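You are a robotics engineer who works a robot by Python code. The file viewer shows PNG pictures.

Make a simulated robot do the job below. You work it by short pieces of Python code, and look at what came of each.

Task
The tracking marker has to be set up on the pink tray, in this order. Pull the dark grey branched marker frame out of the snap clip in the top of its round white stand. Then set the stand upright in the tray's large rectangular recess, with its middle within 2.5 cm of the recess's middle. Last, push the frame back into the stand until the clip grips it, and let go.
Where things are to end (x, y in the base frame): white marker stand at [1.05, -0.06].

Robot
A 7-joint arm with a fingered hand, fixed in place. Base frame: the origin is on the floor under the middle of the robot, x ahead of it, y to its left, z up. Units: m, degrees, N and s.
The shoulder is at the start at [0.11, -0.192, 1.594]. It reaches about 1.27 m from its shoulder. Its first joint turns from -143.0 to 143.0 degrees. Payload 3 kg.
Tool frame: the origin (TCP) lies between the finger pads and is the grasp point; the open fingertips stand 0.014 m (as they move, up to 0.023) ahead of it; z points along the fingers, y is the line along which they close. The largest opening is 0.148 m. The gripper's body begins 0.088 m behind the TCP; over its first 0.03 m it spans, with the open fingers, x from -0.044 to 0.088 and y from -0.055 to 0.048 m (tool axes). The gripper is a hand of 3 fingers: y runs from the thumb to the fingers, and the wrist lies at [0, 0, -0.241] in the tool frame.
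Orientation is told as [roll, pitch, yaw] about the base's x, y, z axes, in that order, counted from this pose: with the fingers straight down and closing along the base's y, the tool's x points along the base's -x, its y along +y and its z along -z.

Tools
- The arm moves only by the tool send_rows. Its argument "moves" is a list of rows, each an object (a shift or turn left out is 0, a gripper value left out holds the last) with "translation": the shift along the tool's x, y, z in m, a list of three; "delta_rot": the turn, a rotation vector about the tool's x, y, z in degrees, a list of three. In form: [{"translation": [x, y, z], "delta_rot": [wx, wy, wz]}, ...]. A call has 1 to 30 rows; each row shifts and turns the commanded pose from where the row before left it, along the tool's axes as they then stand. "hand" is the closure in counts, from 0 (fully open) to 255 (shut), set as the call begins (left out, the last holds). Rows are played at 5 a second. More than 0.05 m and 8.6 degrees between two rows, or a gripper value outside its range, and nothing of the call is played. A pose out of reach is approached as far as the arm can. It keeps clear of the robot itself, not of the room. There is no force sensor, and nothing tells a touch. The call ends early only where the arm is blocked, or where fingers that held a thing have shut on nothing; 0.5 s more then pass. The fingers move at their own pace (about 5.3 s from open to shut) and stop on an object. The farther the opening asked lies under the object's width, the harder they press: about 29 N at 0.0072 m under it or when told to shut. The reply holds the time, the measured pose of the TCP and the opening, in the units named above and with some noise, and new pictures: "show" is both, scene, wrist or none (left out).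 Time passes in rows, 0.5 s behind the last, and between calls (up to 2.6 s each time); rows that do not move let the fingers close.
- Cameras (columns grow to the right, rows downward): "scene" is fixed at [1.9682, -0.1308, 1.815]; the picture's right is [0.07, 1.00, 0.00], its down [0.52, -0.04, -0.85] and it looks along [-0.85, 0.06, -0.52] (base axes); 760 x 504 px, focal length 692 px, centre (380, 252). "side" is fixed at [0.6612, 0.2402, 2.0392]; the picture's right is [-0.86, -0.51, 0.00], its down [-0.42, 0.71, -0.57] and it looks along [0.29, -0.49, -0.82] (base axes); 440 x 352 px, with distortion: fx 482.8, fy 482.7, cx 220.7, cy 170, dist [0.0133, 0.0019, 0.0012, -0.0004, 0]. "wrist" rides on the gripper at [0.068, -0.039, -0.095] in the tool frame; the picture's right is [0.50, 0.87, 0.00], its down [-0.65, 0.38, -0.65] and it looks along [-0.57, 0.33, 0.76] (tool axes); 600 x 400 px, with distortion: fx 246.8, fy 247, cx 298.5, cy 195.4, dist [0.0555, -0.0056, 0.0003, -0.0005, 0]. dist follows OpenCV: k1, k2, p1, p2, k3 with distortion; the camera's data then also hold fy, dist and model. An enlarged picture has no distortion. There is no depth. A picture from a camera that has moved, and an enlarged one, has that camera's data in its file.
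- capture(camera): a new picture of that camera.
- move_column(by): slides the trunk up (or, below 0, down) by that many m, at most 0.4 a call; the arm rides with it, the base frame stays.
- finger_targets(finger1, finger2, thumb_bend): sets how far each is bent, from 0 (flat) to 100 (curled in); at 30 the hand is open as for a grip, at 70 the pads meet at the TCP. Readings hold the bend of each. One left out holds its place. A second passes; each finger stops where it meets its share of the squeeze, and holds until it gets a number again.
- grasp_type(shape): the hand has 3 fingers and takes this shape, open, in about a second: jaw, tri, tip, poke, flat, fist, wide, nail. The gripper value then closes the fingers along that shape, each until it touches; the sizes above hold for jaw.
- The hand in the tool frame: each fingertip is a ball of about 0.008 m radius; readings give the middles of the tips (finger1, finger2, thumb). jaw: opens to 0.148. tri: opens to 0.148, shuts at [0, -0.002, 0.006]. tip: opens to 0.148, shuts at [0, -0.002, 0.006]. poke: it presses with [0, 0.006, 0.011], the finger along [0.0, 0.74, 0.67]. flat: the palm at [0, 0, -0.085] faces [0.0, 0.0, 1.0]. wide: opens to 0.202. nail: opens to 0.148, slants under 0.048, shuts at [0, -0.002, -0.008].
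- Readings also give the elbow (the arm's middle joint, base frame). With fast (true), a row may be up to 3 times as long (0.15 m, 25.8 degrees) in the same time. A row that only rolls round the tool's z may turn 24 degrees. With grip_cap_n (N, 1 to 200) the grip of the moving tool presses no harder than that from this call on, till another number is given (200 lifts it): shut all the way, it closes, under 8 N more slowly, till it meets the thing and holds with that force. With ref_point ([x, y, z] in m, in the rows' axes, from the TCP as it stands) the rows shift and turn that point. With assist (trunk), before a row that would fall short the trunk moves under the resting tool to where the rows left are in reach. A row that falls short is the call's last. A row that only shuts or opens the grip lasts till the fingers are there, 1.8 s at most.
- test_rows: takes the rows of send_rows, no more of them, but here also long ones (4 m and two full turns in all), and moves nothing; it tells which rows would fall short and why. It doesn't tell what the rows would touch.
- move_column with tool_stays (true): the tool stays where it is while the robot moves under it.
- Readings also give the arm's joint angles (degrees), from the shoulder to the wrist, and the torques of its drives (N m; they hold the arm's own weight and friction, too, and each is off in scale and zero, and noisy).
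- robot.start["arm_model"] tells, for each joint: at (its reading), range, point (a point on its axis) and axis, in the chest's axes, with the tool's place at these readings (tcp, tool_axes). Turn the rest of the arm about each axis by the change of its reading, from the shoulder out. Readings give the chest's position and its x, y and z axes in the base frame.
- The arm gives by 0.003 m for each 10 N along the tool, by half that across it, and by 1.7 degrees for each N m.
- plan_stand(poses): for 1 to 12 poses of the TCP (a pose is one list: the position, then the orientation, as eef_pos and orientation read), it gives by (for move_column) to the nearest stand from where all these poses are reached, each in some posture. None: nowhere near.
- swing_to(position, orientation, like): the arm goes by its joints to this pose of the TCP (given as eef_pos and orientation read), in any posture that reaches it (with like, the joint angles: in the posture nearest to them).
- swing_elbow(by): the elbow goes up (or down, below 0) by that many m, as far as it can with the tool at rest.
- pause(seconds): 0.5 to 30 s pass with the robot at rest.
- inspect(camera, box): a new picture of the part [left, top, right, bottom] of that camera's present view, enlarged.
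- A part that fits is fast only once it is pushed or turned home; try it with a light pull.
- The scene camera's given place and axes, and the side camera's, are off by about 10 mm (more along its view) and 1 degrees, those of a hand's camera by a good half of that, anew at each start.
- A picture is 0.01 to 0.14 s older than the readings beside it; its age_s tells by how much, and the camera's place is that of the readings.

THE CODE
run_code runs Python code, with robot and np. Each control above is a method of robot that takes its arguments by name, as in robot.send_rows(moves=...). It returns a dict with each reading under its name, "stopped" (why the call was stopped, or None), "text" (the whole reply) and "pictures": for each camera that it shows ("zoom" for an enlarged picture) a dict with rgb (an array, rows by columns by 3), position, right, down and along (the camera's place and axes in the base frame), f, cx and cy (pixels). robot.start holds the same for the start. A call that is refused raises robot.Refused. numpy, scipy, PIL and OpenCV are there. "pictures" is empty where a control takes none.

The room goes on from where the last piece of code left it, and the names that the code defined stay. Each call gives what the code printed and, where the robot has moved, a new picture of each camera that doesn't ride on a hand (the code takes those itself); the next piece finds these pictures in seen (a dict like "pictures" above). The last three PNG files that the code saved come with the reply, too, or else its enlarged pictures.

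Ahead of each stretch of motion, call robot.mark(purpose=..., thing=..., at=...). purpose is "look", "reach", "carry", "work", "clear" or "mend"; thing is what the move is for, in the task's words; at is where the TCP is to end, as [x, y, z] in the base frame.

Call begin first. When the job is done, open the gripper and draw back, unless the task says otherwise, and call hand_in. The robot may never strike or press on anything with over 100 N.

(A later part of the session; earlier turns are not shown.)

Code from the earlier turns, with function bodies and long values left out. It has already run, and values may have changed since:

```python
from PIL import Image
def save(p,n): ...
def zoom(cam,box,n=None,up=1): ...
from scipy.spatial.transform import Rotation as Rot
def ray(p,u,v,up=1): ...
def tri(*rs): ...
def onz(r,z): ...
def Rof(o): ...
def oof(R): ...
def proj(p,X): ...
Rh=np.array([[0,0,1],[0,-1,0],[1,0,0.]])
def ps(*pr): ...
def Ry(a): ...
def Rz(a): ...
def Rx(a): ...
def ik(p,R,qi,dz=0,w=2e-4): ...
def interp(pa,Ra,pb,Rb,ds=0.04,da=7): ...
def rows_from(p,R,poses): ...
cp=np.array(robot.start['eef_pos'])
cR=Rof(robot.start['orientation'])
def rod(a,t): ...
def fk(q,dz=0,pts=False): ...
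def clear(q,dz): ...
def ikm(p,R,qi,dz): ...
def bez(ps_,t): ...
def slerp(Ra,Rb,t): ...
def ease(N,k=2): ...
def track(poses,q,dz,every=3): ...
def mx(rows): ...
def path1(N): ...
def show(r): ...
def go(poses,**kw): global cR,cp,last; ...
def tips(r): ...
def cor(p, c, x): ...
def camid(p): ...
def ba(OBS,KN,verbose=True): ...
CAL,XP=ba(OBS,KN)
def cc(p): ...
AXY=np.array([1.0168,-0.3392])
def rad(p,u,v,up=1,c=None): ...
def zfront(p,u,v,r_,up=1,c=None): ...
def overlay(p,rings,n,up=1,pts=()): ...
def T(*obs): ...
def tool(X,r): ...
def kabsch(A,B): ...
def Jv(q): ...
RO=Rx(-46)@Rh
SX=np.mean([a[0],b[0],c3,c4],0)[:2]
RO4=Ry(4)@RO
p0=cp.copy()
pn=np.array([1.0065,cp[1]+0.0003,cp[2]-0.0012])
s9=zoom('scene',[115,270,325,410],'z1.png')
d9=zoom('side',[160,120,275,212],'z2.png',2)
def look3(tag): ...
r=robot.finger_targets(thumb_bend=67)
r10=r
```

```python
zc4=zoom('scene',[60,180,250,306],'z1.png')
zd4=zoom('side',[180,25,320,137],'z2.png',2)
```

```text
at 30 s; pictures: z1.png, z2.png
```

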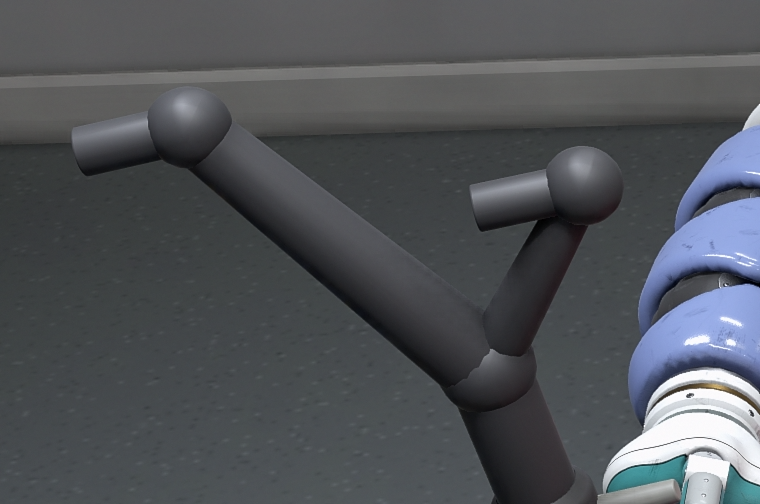

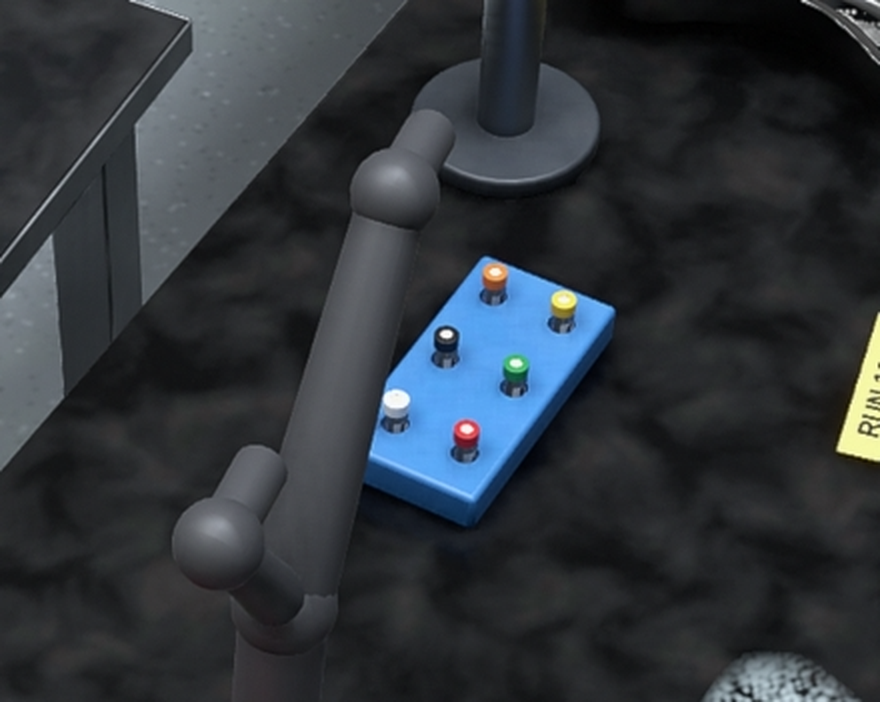

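```python
now={'sh1':T((s10,416,415,1),(d10,349,516,2))[0],'sh2':T((s10,460.5,341.5,1),(d10,442,608,2))[0],'pintip':T((s10,413,118,1),(d10,404,316,2))[0],
     'ballL':T((zc4,190,127,1),(zd4,395,190,2))[0],'ballS':T((zc4,584,186,1),(zd4,218.5,544,2))[0]}
Rk,tk,e=kabsch([XP[k] for k in now],list(now.values())); print(Rot.from_matrix(Rk).as_rotvec(degrees=True),e)
for z in (0.950,1.035,1.102,1.163): print(z,Rk@np.r_[AXY,z]+tk,tool(Rk@np.r_[AXY,z]+tk,r10))
a_=np.linspace(0,2*np.pi,72); ring=np.c_[AXY[0]+.047*np.cos(a_),AXY[1]+.047*np.sin(a_),0.95+0*a_]@Rk.T+tk; print(ring[np.argmin(ring[:,2])])
print((tips(r10)-tk)@Rk-np.r_[AXY,0])
print(r10['text'])
```

```text
[10.2223  1.5846  4.7248] [0.0003 0.0003 0.0003 0.0002 0.0004]
0.95 [ 1.0033 -0.3332  0.9579] [-0.0647 -0.0531  0.0036]
1.035 [ 1.0062 -0.3481  1.0416] [-0.0176  0.0176  0.001 ]
1.102 [ 1.0086 -0.3599  1.1075] [ 0.0196  0.0733 -0.001 ]
1.163 [ 1.0107 -0.3707  1.1675] [ 0.0534  0.124  -0.0029]
[ 1.0142 -0.3781  0.9495]
[[ 0.0107  0.0489  1.083 ]
 [ 0.0018 -0.0285  1.0277]
 [ 0.0016  0.0253  1.0294]]
clock: 30.4
eef_pos: [1.0053, -0.3233, 1.0411]
orientation: [84.7, 43.7, -93.9]
finger_gap: 0.0441
shape: fingers
bend: [43.0, 46.0, 72.0]
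fingertips: [[0.0505, 0.0301, 0.0055], [-0.045, 0.0272, 0.0057], [0.0004, -0.0012, 0.0004]]
joint angles: [24.5, 9.5, -8.7, 16.5, 47.4, -6.4, -18.8]
joint torques: [-3.0, 16.98, -3.3, 3.64, 0.9, -1.53, 0.54]
elbow: [0.4685, -0.2517, 1.0445]
trunk travel left (down, up): [-0.711, 0.179]
chest position: [0.0028, -0.0022, 1.5061]
chest axes: [[1.0, -0.0001, -0.0017], [0.0001, 1.0, 0.0017], [0.0017, -0.0017, 1.0]]
at 30 s; pictures: none, as the robot has not moved
```

```python
edge=ring[np.argmin(ring[:,2])]
p0=cp.copy(); R0_=cR.copy(); poses=[]
for t in ease(7,2):
    Rt=slerp(np.eye(3),Rk.T,t); poses.append((edge+Rt@(p0-edge),Rt@R0_))
robot.mark(purpose='mend',thing='white marker stand: set it upright again',at=[float(a) for a in poses[-1][0]])
r=go(poses); r11=r
print(tips(r)-np.r_[SX,0]); look3(11)
```

```text
{'stopped': None, 'clock': 32.2, 'eef_pos': [1.0087, -0.3072, 1.0296], 'finger_gap': 0.045, 'bend': [43.0, 46.0, 69.0], 'fingertips': [[0.0505, 0.0301, 0.0055], [-0.0452, 0.0273, 0.0062], [0.0001, -0.0025, 0.0007]], 'joint angles': [16.4, 9.5, -5.7, 15.7, 49.3, -2.3, -25.6], 'joint torques': [0.16, 14.69, 0.3, 2.11, 0.1, 0.05, 0.63], 'chest position': [0.0027, -0.0016, 1.5061]}
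pos err [-0.0008 -0.0009  0.0019] rot err [-0.1506 -0.1827  0.035 ]
[[ 0.0064  0.0578  1.0825]
 [-0.0017 -0.0198  1.027 ]
 [-0.0022  0.0347  1.0276]]
at 32 s; pictures: scene, side, z1.png, z2.png, z3.png
```

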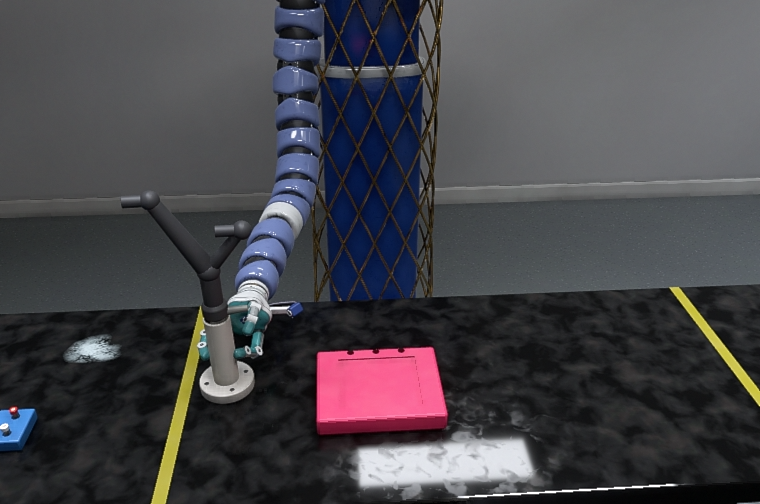

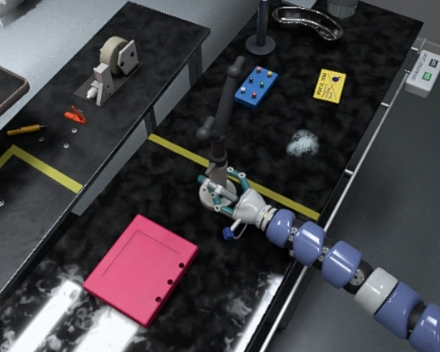

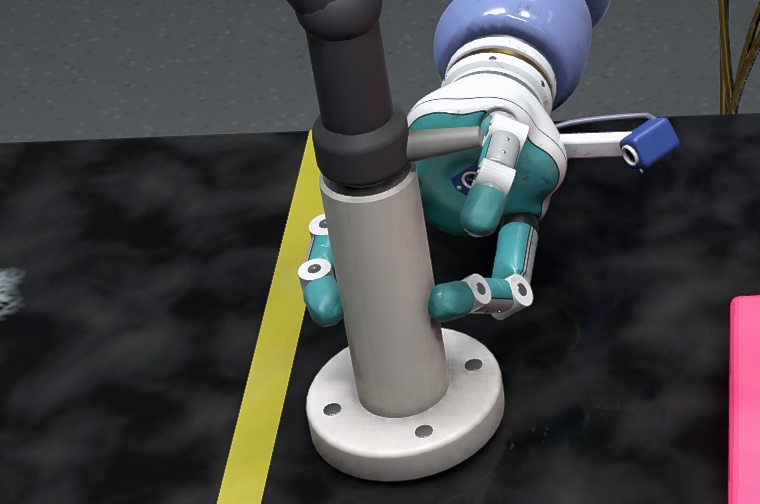

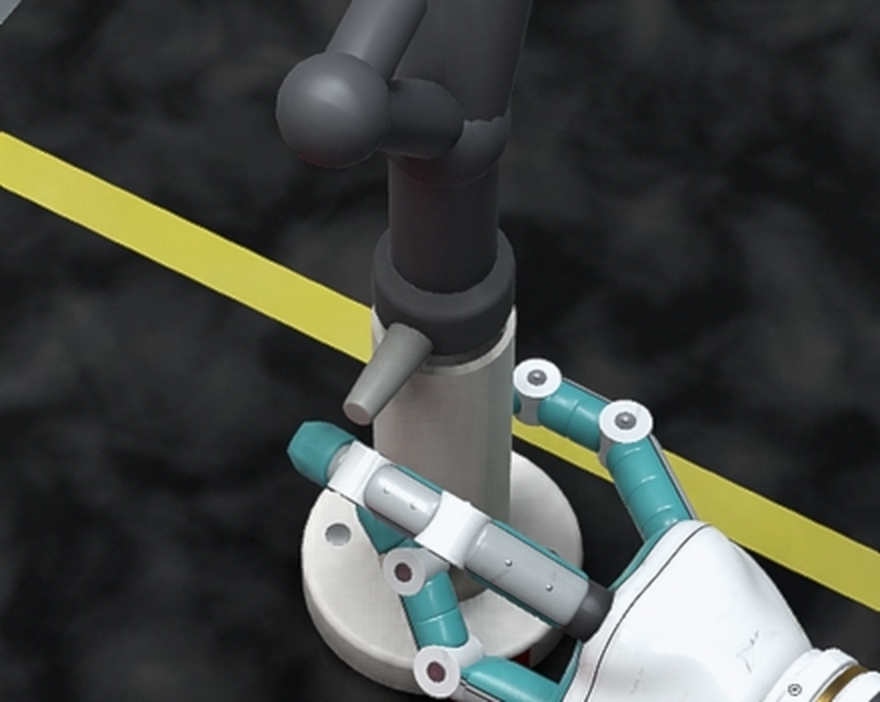

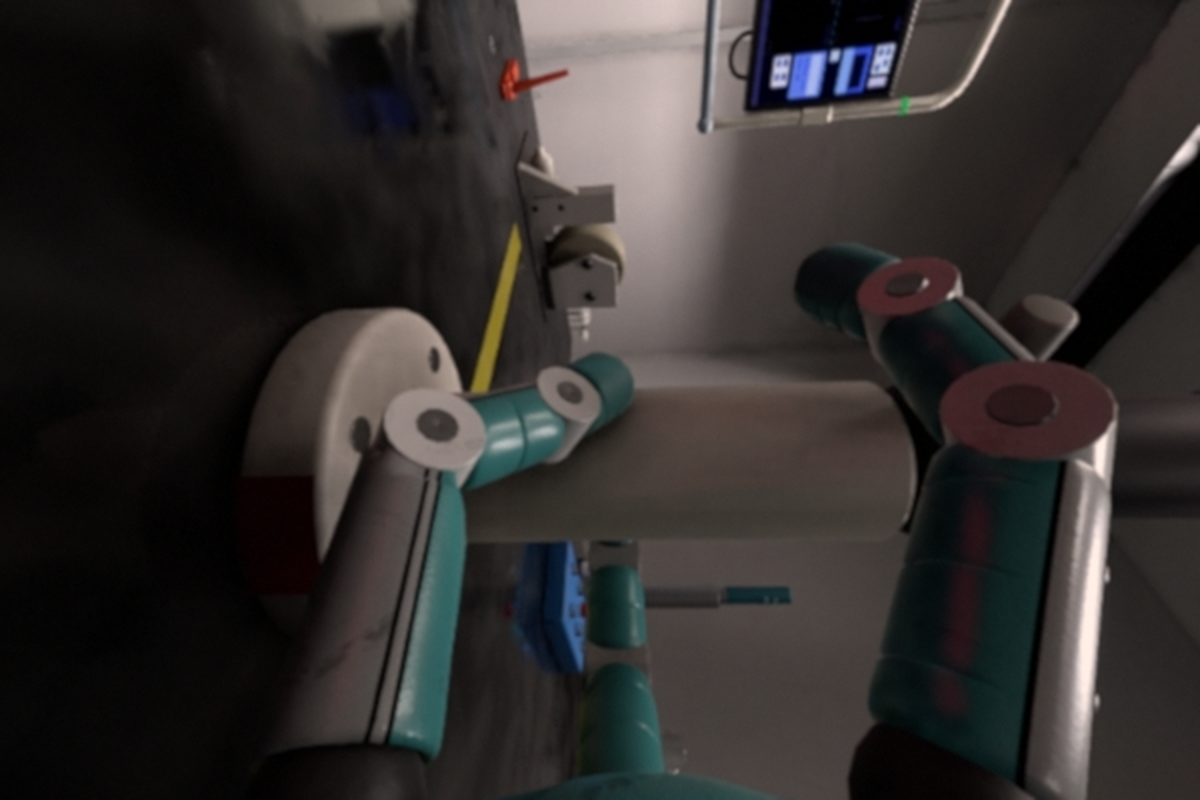

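```python
r=robot.finger_targets(finger1=51,finger2=41,thumb_bend=62); show(r); r12=r
print(tips(r)-np.r_[SX,0]); look3(12)
```

```text
{'stopped': None, 'clock': 33.4, 'eef_pos': [1.0089, -0.3051, 1.0302], 'finger_gap': 0.043, 'bend': [51.0, 41.0, 62.0], 'fingertips': [[0.038, 0.0216, 0.0069], [-0.0548, 0.0316, 0.0056], [0.0001, -0.022, 0.005]], 'joint angles': [16.5, 9.5, -5.8, 15.7, 49.3, -2.3, -25.4], 'joint torques': [-1.08, 19.57, -1.12, 6.41, 0.16, 0.48, 0.41], 'chest position': [0.0029, -0.0019, 1.5061]}
pos err [-0.0006  0.0012  0.0025] rot err [ 0.1377 -0.299  -0.2213]
[[ 0.007   0.0539  1.0691]
 [-0.0034 -0.028   1.0256]
 [ 0.0028  0.0473  1.0119]]
at 33 s; pictures: scene, side, z1.png, z2.png, z3.png
```

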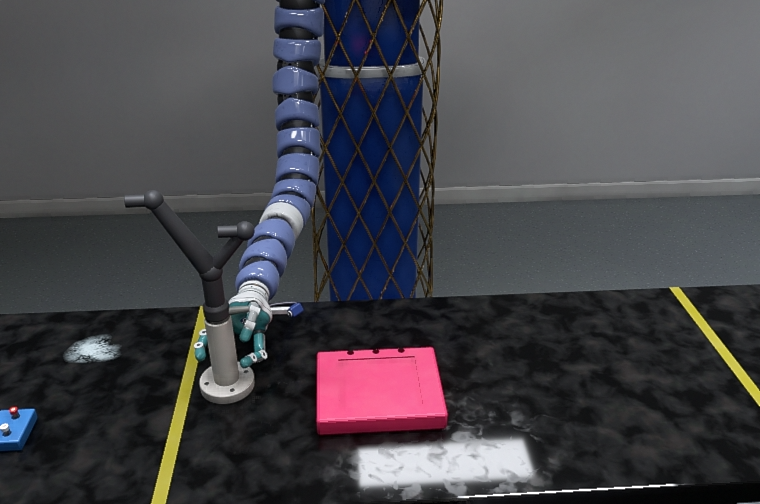

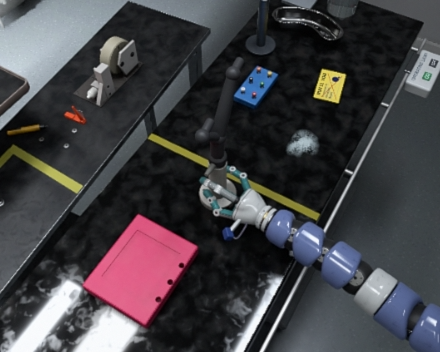

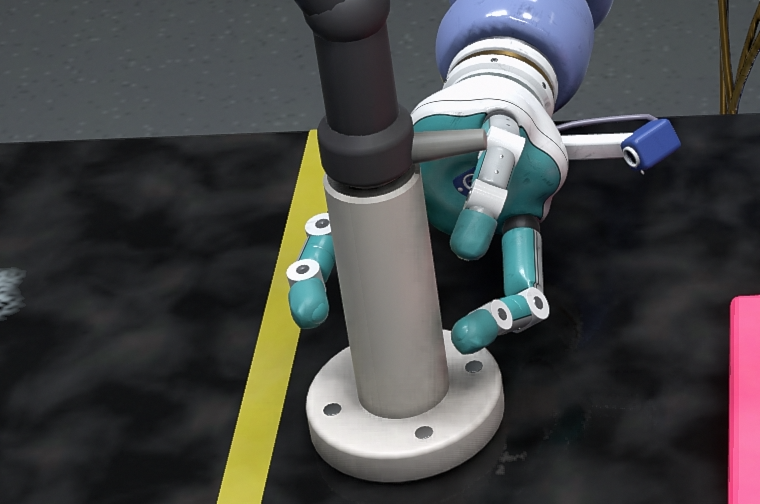

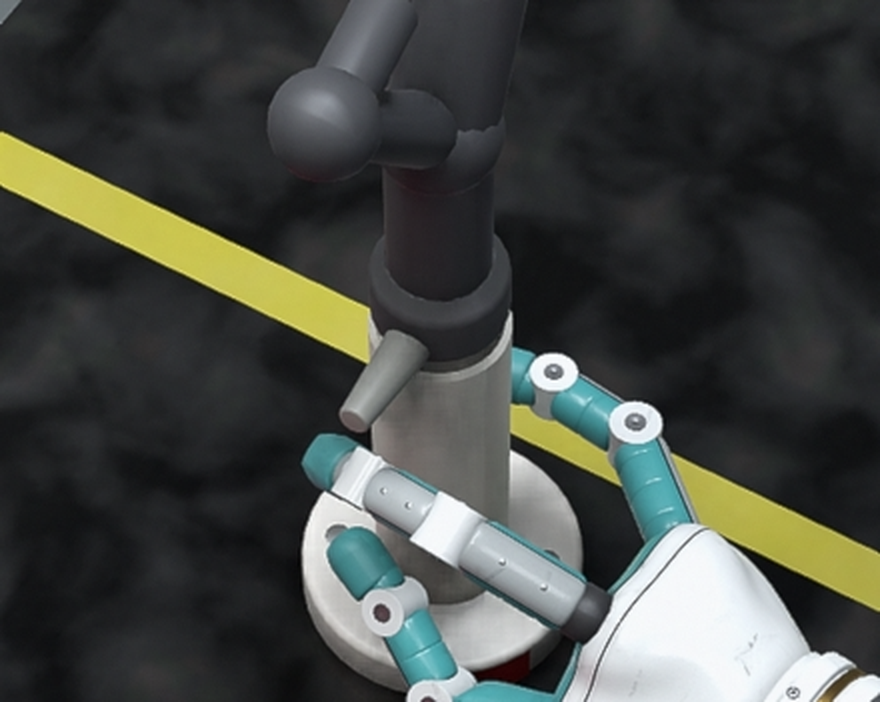

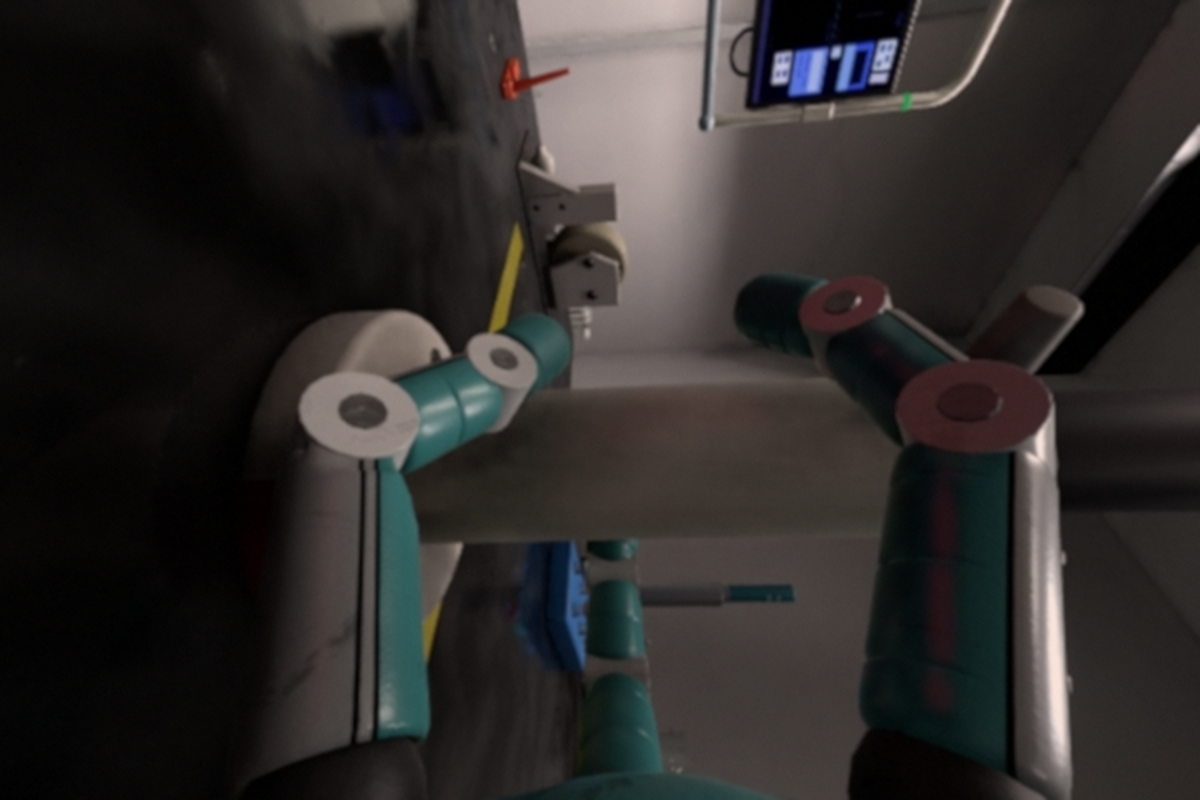

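```python
hs=[onz(ray(cc(s12),*uv),0.9689) for uv in ((424,432.5),(473.5,366.5),(332,409.5))]
pin=T((s12,486,139,1),(d12,353,419,2)); SX=((hs[1]+hs[2])/2)[:2]; print(hs,SX,pin,T((s12,335,0,1),(d12,324,124,2)))
RO5=Ry(4)@Rx(-54)@Rh
ft=np.array(r12['fingertips'])@RO5.T; print(ft)
tgt=np.array([SX[0]-0.001-(ft[1,0]+ft[2,0])/2, SX[1]+0.0303-ft[2,1], 1.0975-ft[0,2]])
print(tgt+ft-np.r_[SX,0],pin[0]-np.r_[SX,0])
OFF=np.array([-0.0009,0.0009,0.0022])
```

```text
[array([ 1.0391, -0.3184,  0.9689]), array([ 0.9922, -0.2989,  0.9689]), array([ 1.0195, -0.3655,  0.9689])] [ 1.0058 -0.3322] (array([ 1.0037, -0.2774,  1.1179]), np.float64(0.2)) (array([ 1.0309, -0.322 ,  1.209 ]), np.float64(11.1))
[[ 0.0097  0.018   0.0392]
 [ 0.0051 -0.0629 -0.007 ]
 [ 0.0038  0.013  -0.018 ]]
[[ 0.0042  0.0353  1.0975]
 [-0.0003 -0.0456  1.0512]
 [-0.0017  0.0303  1.0402]] [-0.0021  0.0548  1.1179]
at 33 s; pictures: none, as the robot has not moved
```

```python
RO5=Ry(2.5)@Rx(-54)@Rh
ft=np.array(r12['fingertips'])@RO5.T
tgt=np.array([SX[0]-0.001-(ft[1,0]+ft[2,0])/2, SX[1]+0.0303-ft[2,1], 1.0962-ft[0,2]])
robot.mark(purpose='reach',thing='white marker stand: hold its column, one finger under the marker frame',at=[float(a) for a in tgt])
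p0=cp.copy(); R0_=cR.copy(); pn=tgt-OFF
r=go([(p0+(pn-p0)*t,slerp(R0_,RO5,t)) for t in ease(5,2)]); r13=r
print(tips(r)-np.r_[SX,0]); look3(13)
```

```text
{'stopped': None, 'clock': 34.9, 'eef_pos': [1.0011, -0.3161, 1.0566], 'finger_gap': 0.0431, 'bend': [51.0, 41.0, 62.0], 'fingertips': [[0.0372, 0.0209, 0.0053], [-0.0548, 0.0316, 0.0056], [-0.0001, -0.024, 0.0066]], 'joint angles': [20.7, 9.1, -6.5, 17.5, 47.3, -6.3, -22.4], 'joint torques': [-0.04, 21.85, -1.48, 9.16, 0.76, 1.51, 0.37], 'chest position': [0.0029, -0.002, 1.5061]}
pos err [ 0.0001 -0.0003  0.0021] rot err [-0.0677 -0.2321 -0.1545]
[[ 0.0021  0.034   1.0951]
 [ 0.0004 -0.0468  1.0498]
 [ 0.0011  0.0301  1.0369]]
at 35 s; pictures: scene, side, z1.png, z2.png, z3.png
```

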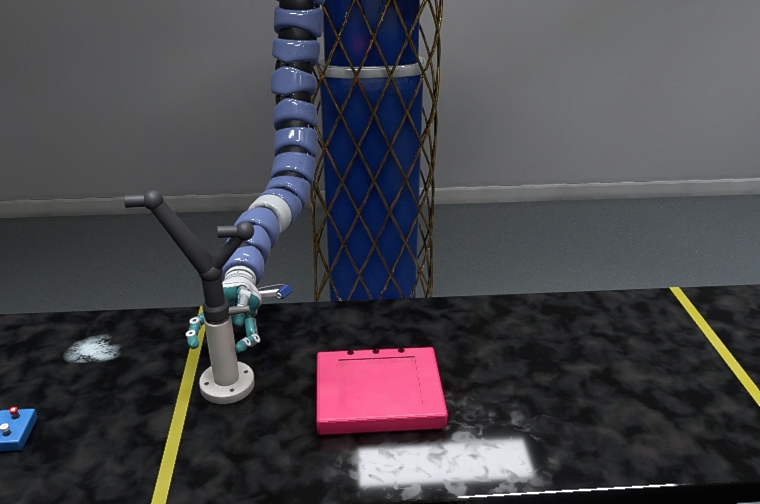

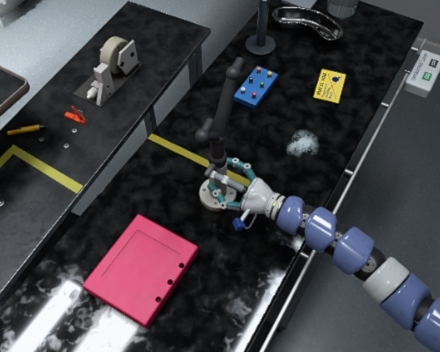

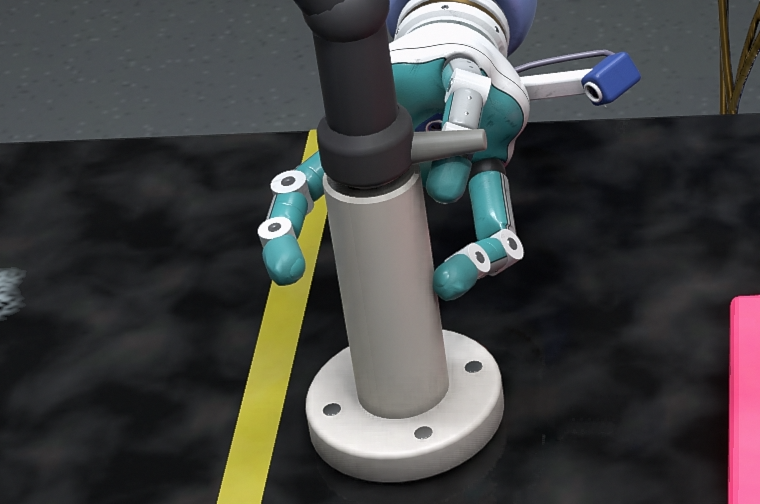

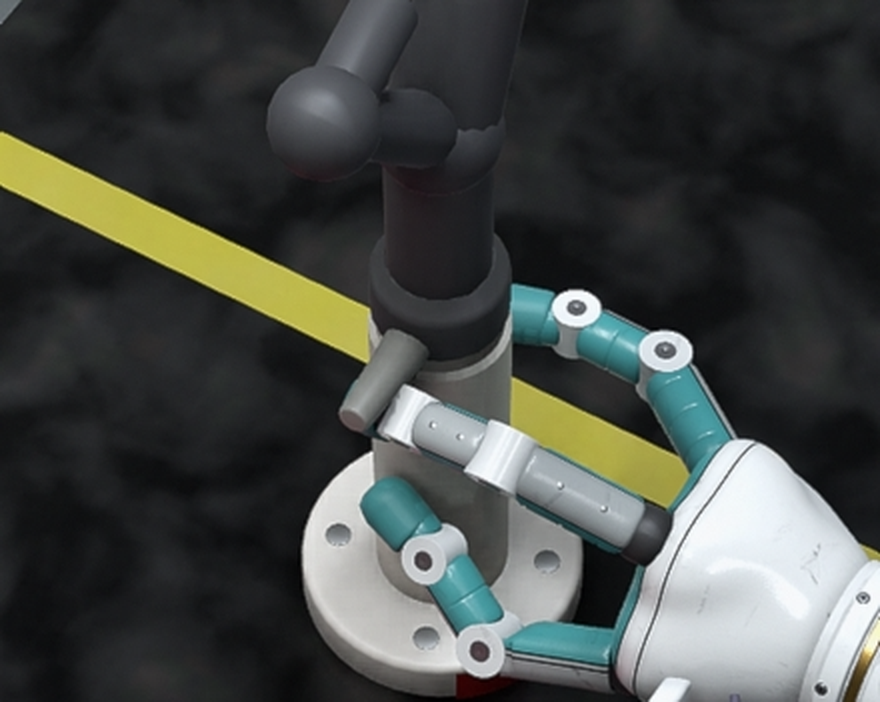

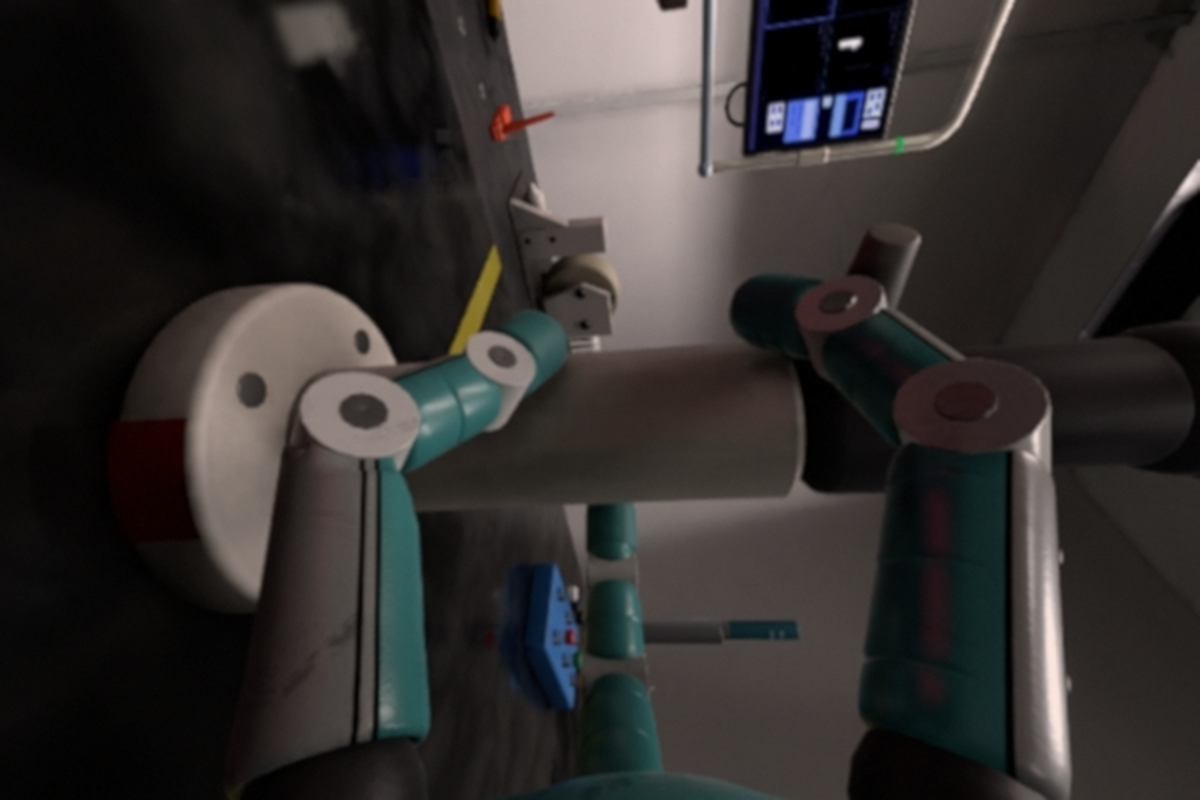

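```python
robot.mark(purpose='work',thing='hold the white stand and pull the marker frame up out of its snap clip',at=[float(a) for a in cp])
r=robot.finger_targets(finger2=54); show(r); r14=r
print(tips(r)-np.r_[SX,0]); look3(14)
```

```text
{'stopped': None, 'clock': 36.2, 'eef_pos': [1.0014, -0.316, 1.0562], 'finger_gap': 0.0432, 'bend': [52.0, 52.0, 61.0], 'fingertips': [[0.0366, 0.0223, 0.0052], [-0.0347, 0.0208, 0.007], [-0.0001, -0.024, 0.0066]], 'joint angles': [20.7, 9.1, -6.5, 17.4, 47.6, -6.2, -22.4], 'joint torques': [0.2, 20.56, -1.37, 8.92, 0.37, 0.72, 0.17], 'chest position': [0.003, -0.0021, 1.5061]}
pos err [ 0.0004 -0.0002  0.0017] rot err [ 0.1322 -0.2381 -0.1549]
[[ 0.0024  0.0326  1.0956]
 [ 0.0023 -0.0241  1.0523]
 [ 0.0014  0.0303  1.0365]]
at 36 s; pictures: scene, side, z1.png, z2.png, z3.png
```

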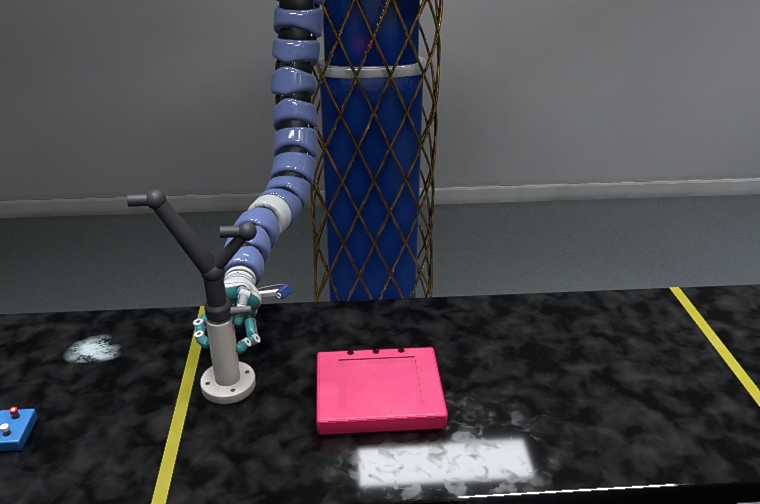

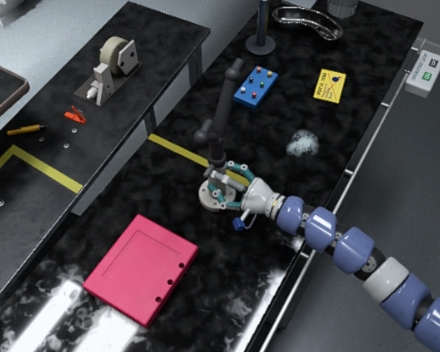

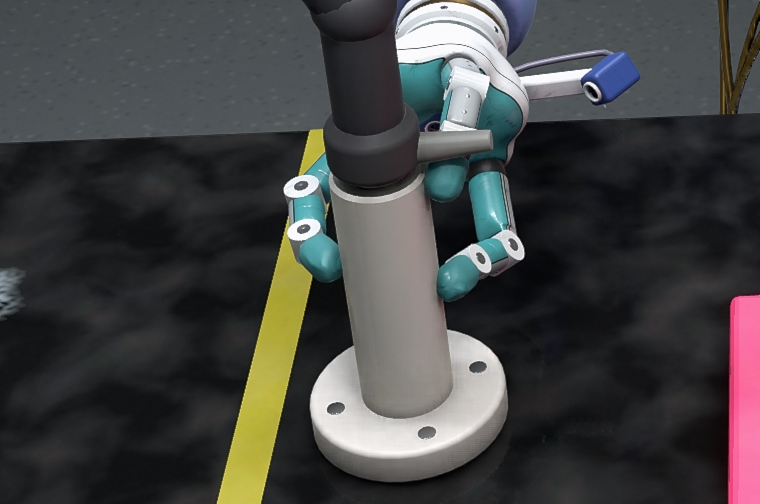

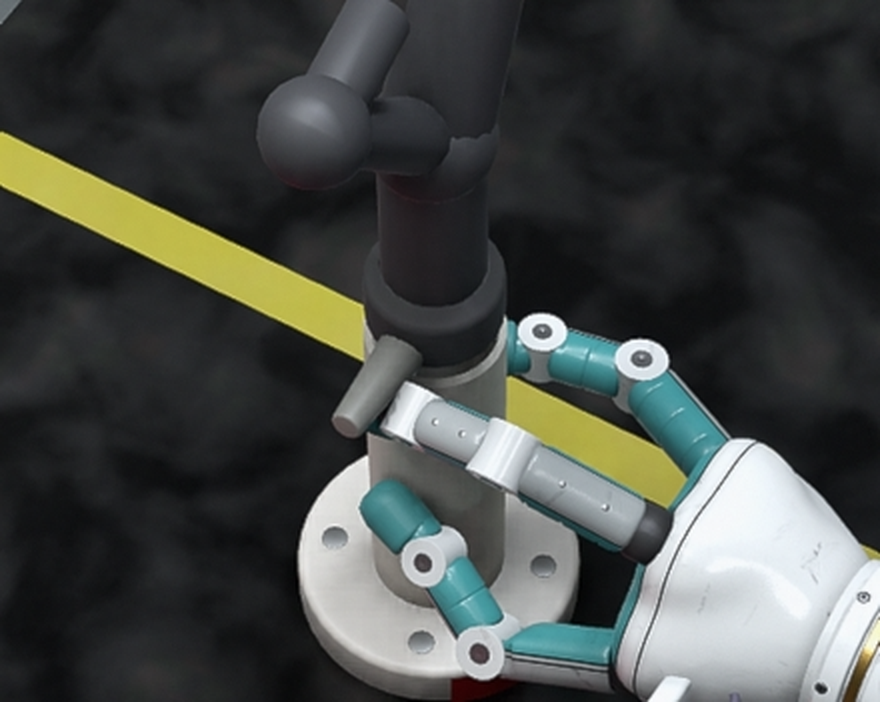

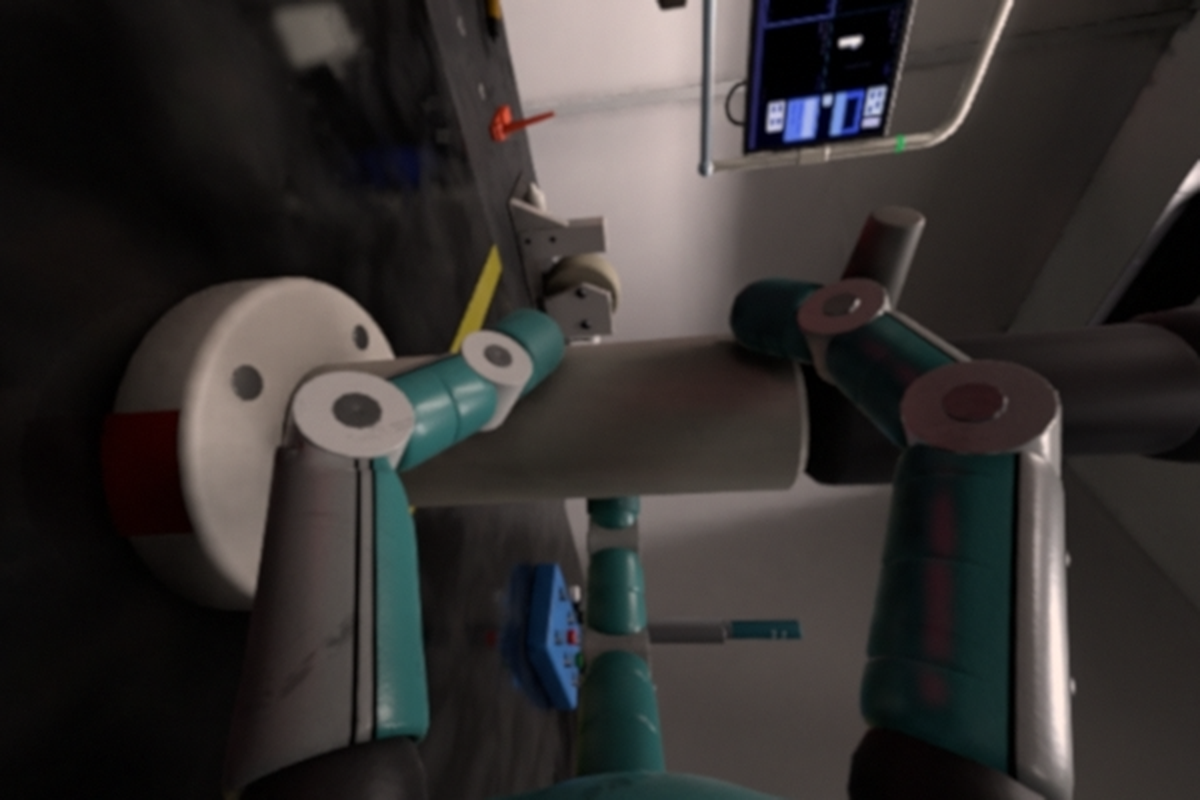

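```python
r=robot.finger_targets(finger1=46); show(r); r15=r
print(tips(r)-np.r_[SX,0]); look3(15)
```

```text
{'stopped': None, 'clock': 37.6, 'eef_pos': [1.0009, -0.316, 1.0561], 'finger_gap': 0.0461, 'bend': [50.0, 52.0, 62.0], 'fingertips': [[0.0384, 0.0235, 0.0034], [-0.0365, 0.0201, 0.0065], [0.0, -0.024, 0.0067]], 'joint angles': [20.8, 9.1, -6.6, 17.5, 47.3, -6.3, -22.3], 'joint torques': [0.22, 21.82, -0.66, 11.06, 0.51, 1.67, 0.21], 'chest position': [0.0028, -0.002, 1.5061]}
pos err [-0.0001 -0.0002  0.0016] rot err [ 0.1347 -0.1573 -0.0961]
[[ 0.0002  0.0334  1.0975]
 [ 0.0013 -0.0251  1.0505]
 [ 0.001   0.0304  1.0365]]
at 38 s; pictures: scene, side, z1.png, z2.png, z3.png
```

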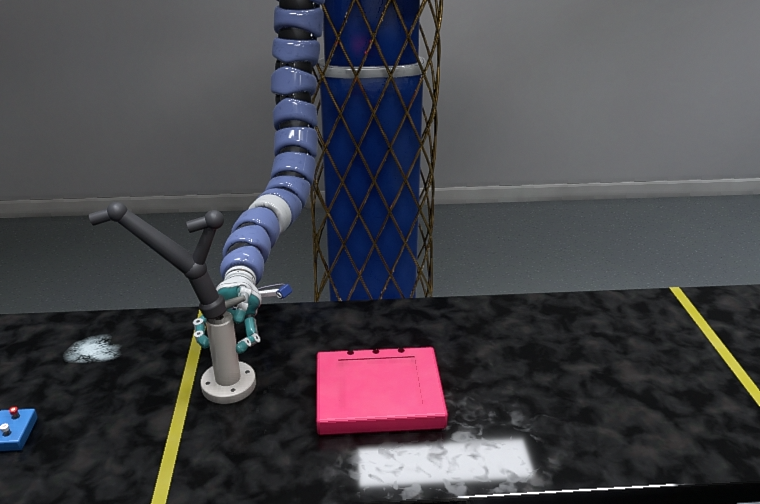

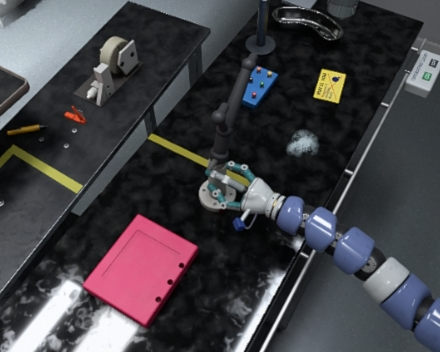

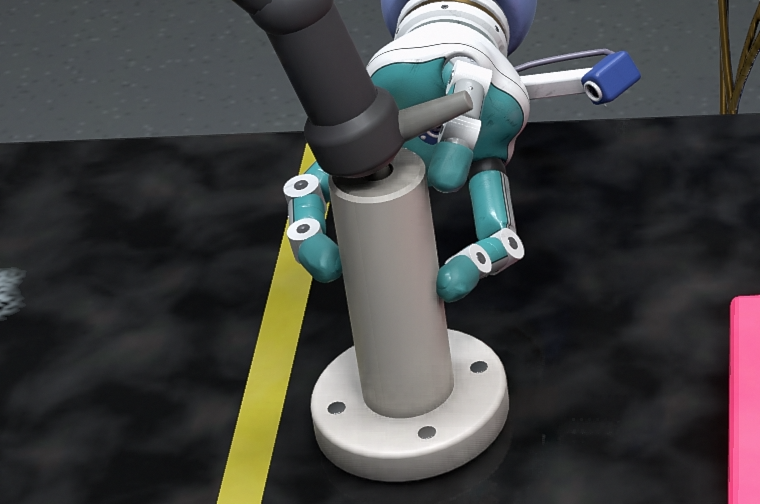

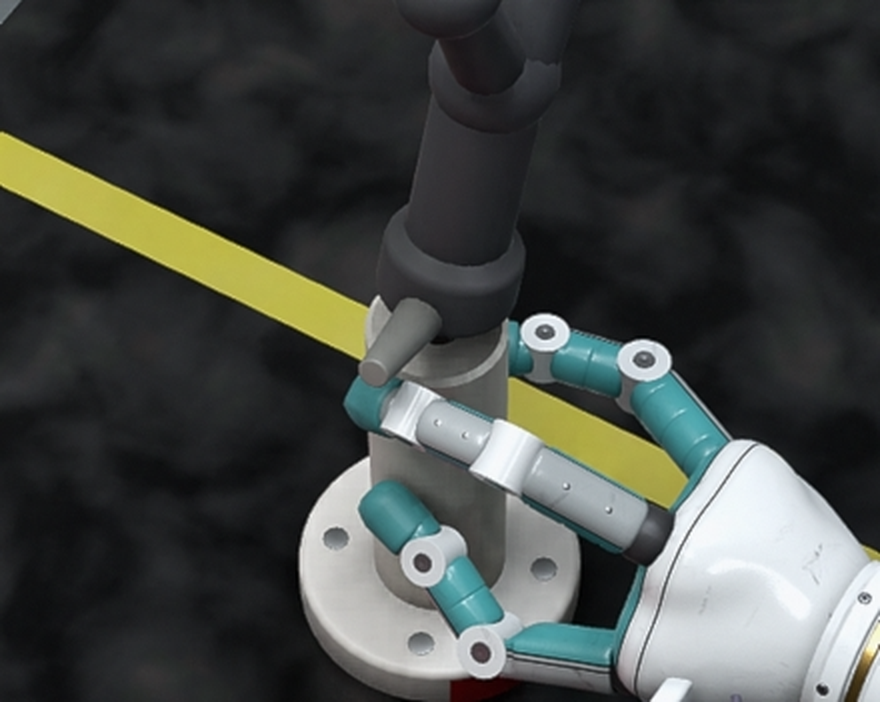

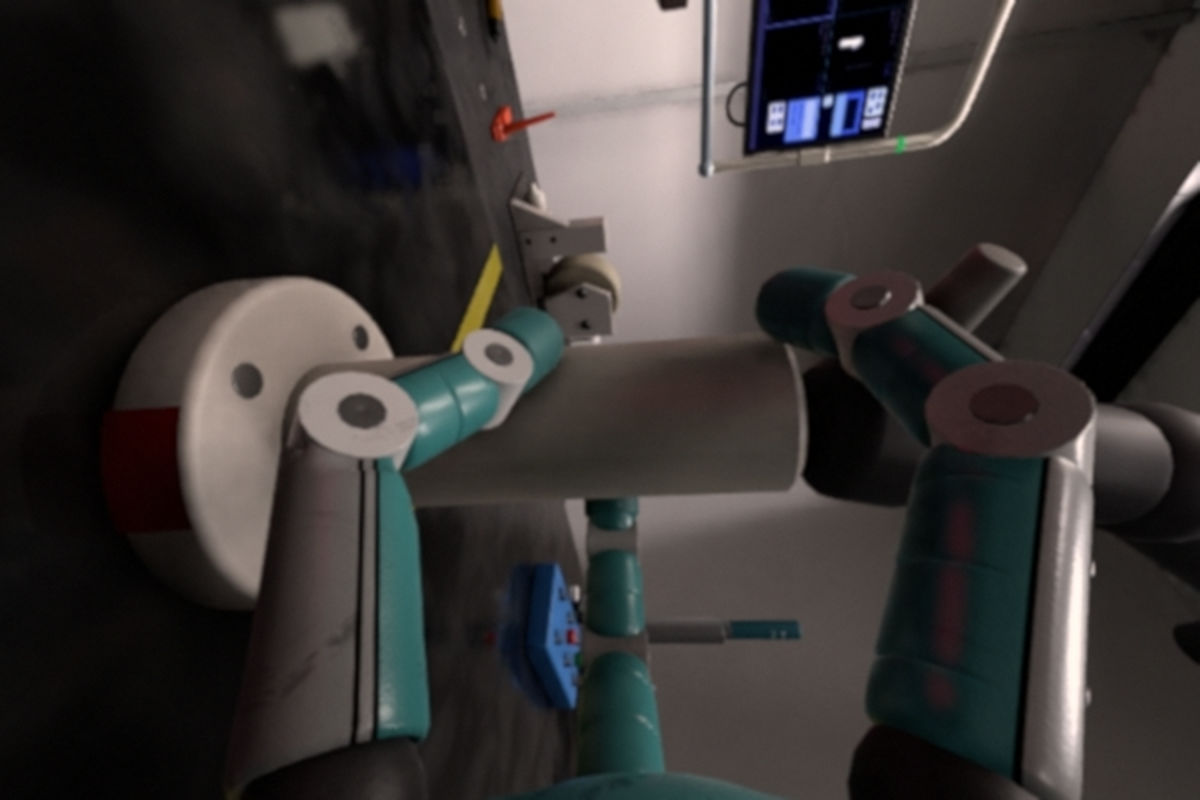

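```python
zc5=zoom('scene',[70,185,290,331],'z1.png')
zd5=zoom('side',[165,45,345,189],'z2.png',2)
za5=zoom('scene',[160,270,287,354],'z3.png')
```

```text
at 38 s; pictures: z1.png, z2.png, z3.png
```

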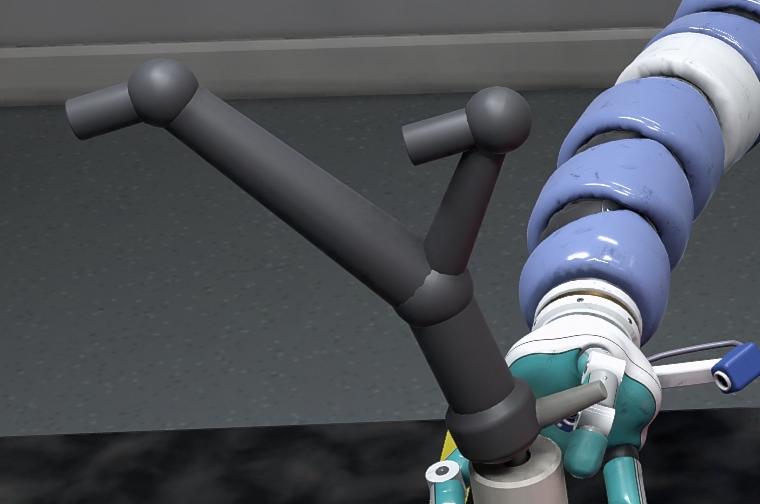

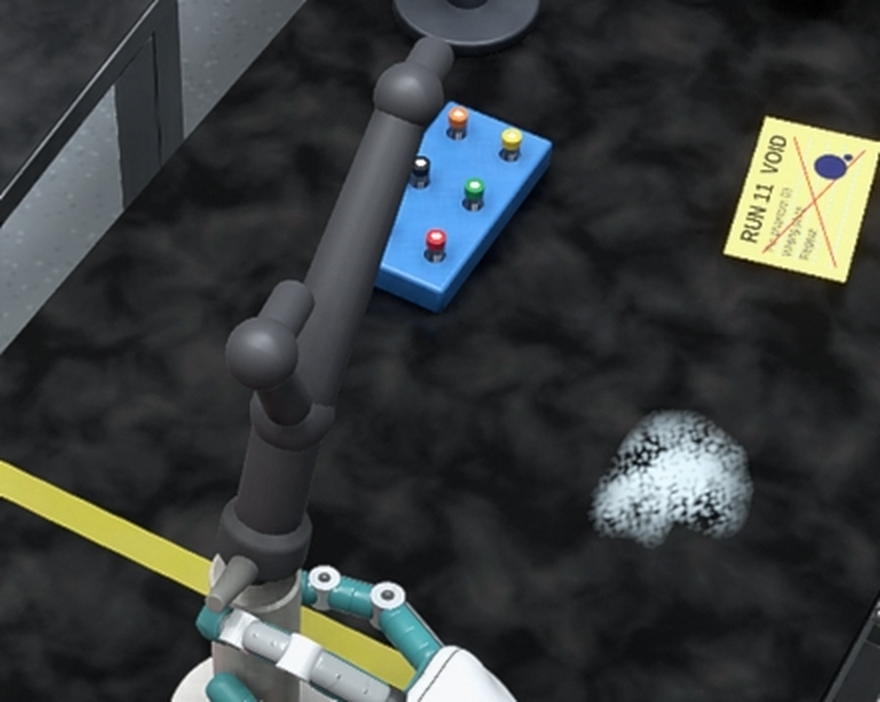

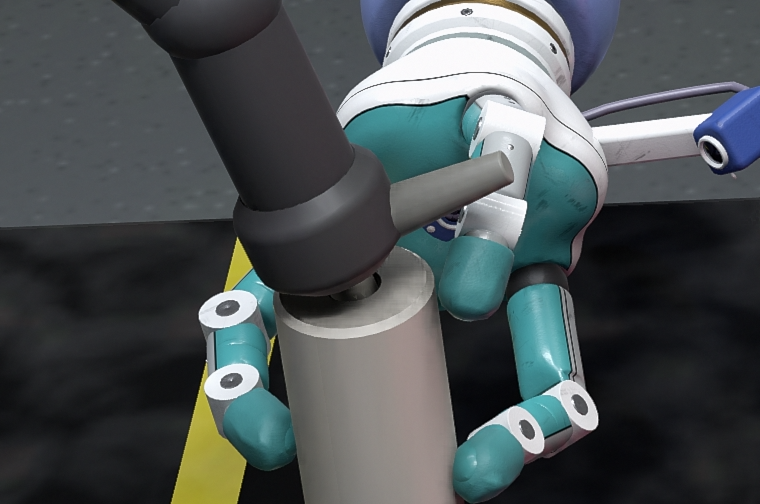

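```python
FK_=['ballL','ballS','pintip']
def fpose(now):
    Rk,tk,e=kabsch([XP[k] for k in now],list(now.values())); print('rot',Rot.from_matrix(Rk).as_rotvec(degrees=True),'res',e)
    for z in (1.09,1.103,1.197): print(z,Rk@np.r_[AXY,z]+tk)
    return Rk,tk
now={'ballL':T((zc5,163,93,1),(zd5,408,94,2))[0],'ballS':T((zc5,499,120,1),(zd5,261.5,353,2))[0],'pintip':T((za5,506,168,1),(d15,373,373,2))[0]}
Rk,tk=fpose(now)
robot.mark(purpose='clear',thing='white marker stand',at=[0.95,float(cp[1]),1.07])
r=robot.finger_targets(finger2=43); show(r); r16=r
print(tips(r)-np.r_[SX,0])
zc6=zoom('scene',[70,185,290,331],'z1.png')
zd6=zoom('side',[165,45,345,189],'z2.png',2)
s16=zoom('scene',[115,270,325,410],'z3.png'); d16=zoom('side',[160,120,275,212])
```

```text
rot [15.66   -2.899   5.0395] res [0.0004 0.0004 0.0001]
1.09 [ 1.0062 -0.3284  1.0965]
1.103 [ 1.0057 -0.332   1.109 ]
1.197 [ 1.0021 -0.3575  1.1994]
{'stopped': None, 'clock': 38.9, 'eef_pos': [1.0011, -0.3163, 1.0564], 'finger_gap': 0.0458, 'bend': [50.0, 43.0, 62.0], 'fingertips': [[0.0395, 0.0219, 0.0042], [-0.05, 0.0297, 0.0057], [-0.0001, -0.0245, 0.0064]], 'joint angles': [20.8, 9.1, -6.6, 17.5, 47.3, -6.3, -22.4], 'joint torques': [-0.3, 19.13, -1.3, 6.08, 0.57, 0.38, 0.42], 'chest position': [0.0028, -0.002, 1.5061]}
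pos err [ 0.0001 -0.0005  0.0019] rot err [ 0.0324 -0.2351 -0.0547]
[[ 0.0011  0.035   1.0971]
 [ 0.0007 -0.042   1.0508]
 [ 0.0009  0.0302  1.0363]]
at 39 s; pictures: scene, side, z1.png, z2.png, z3.png
```

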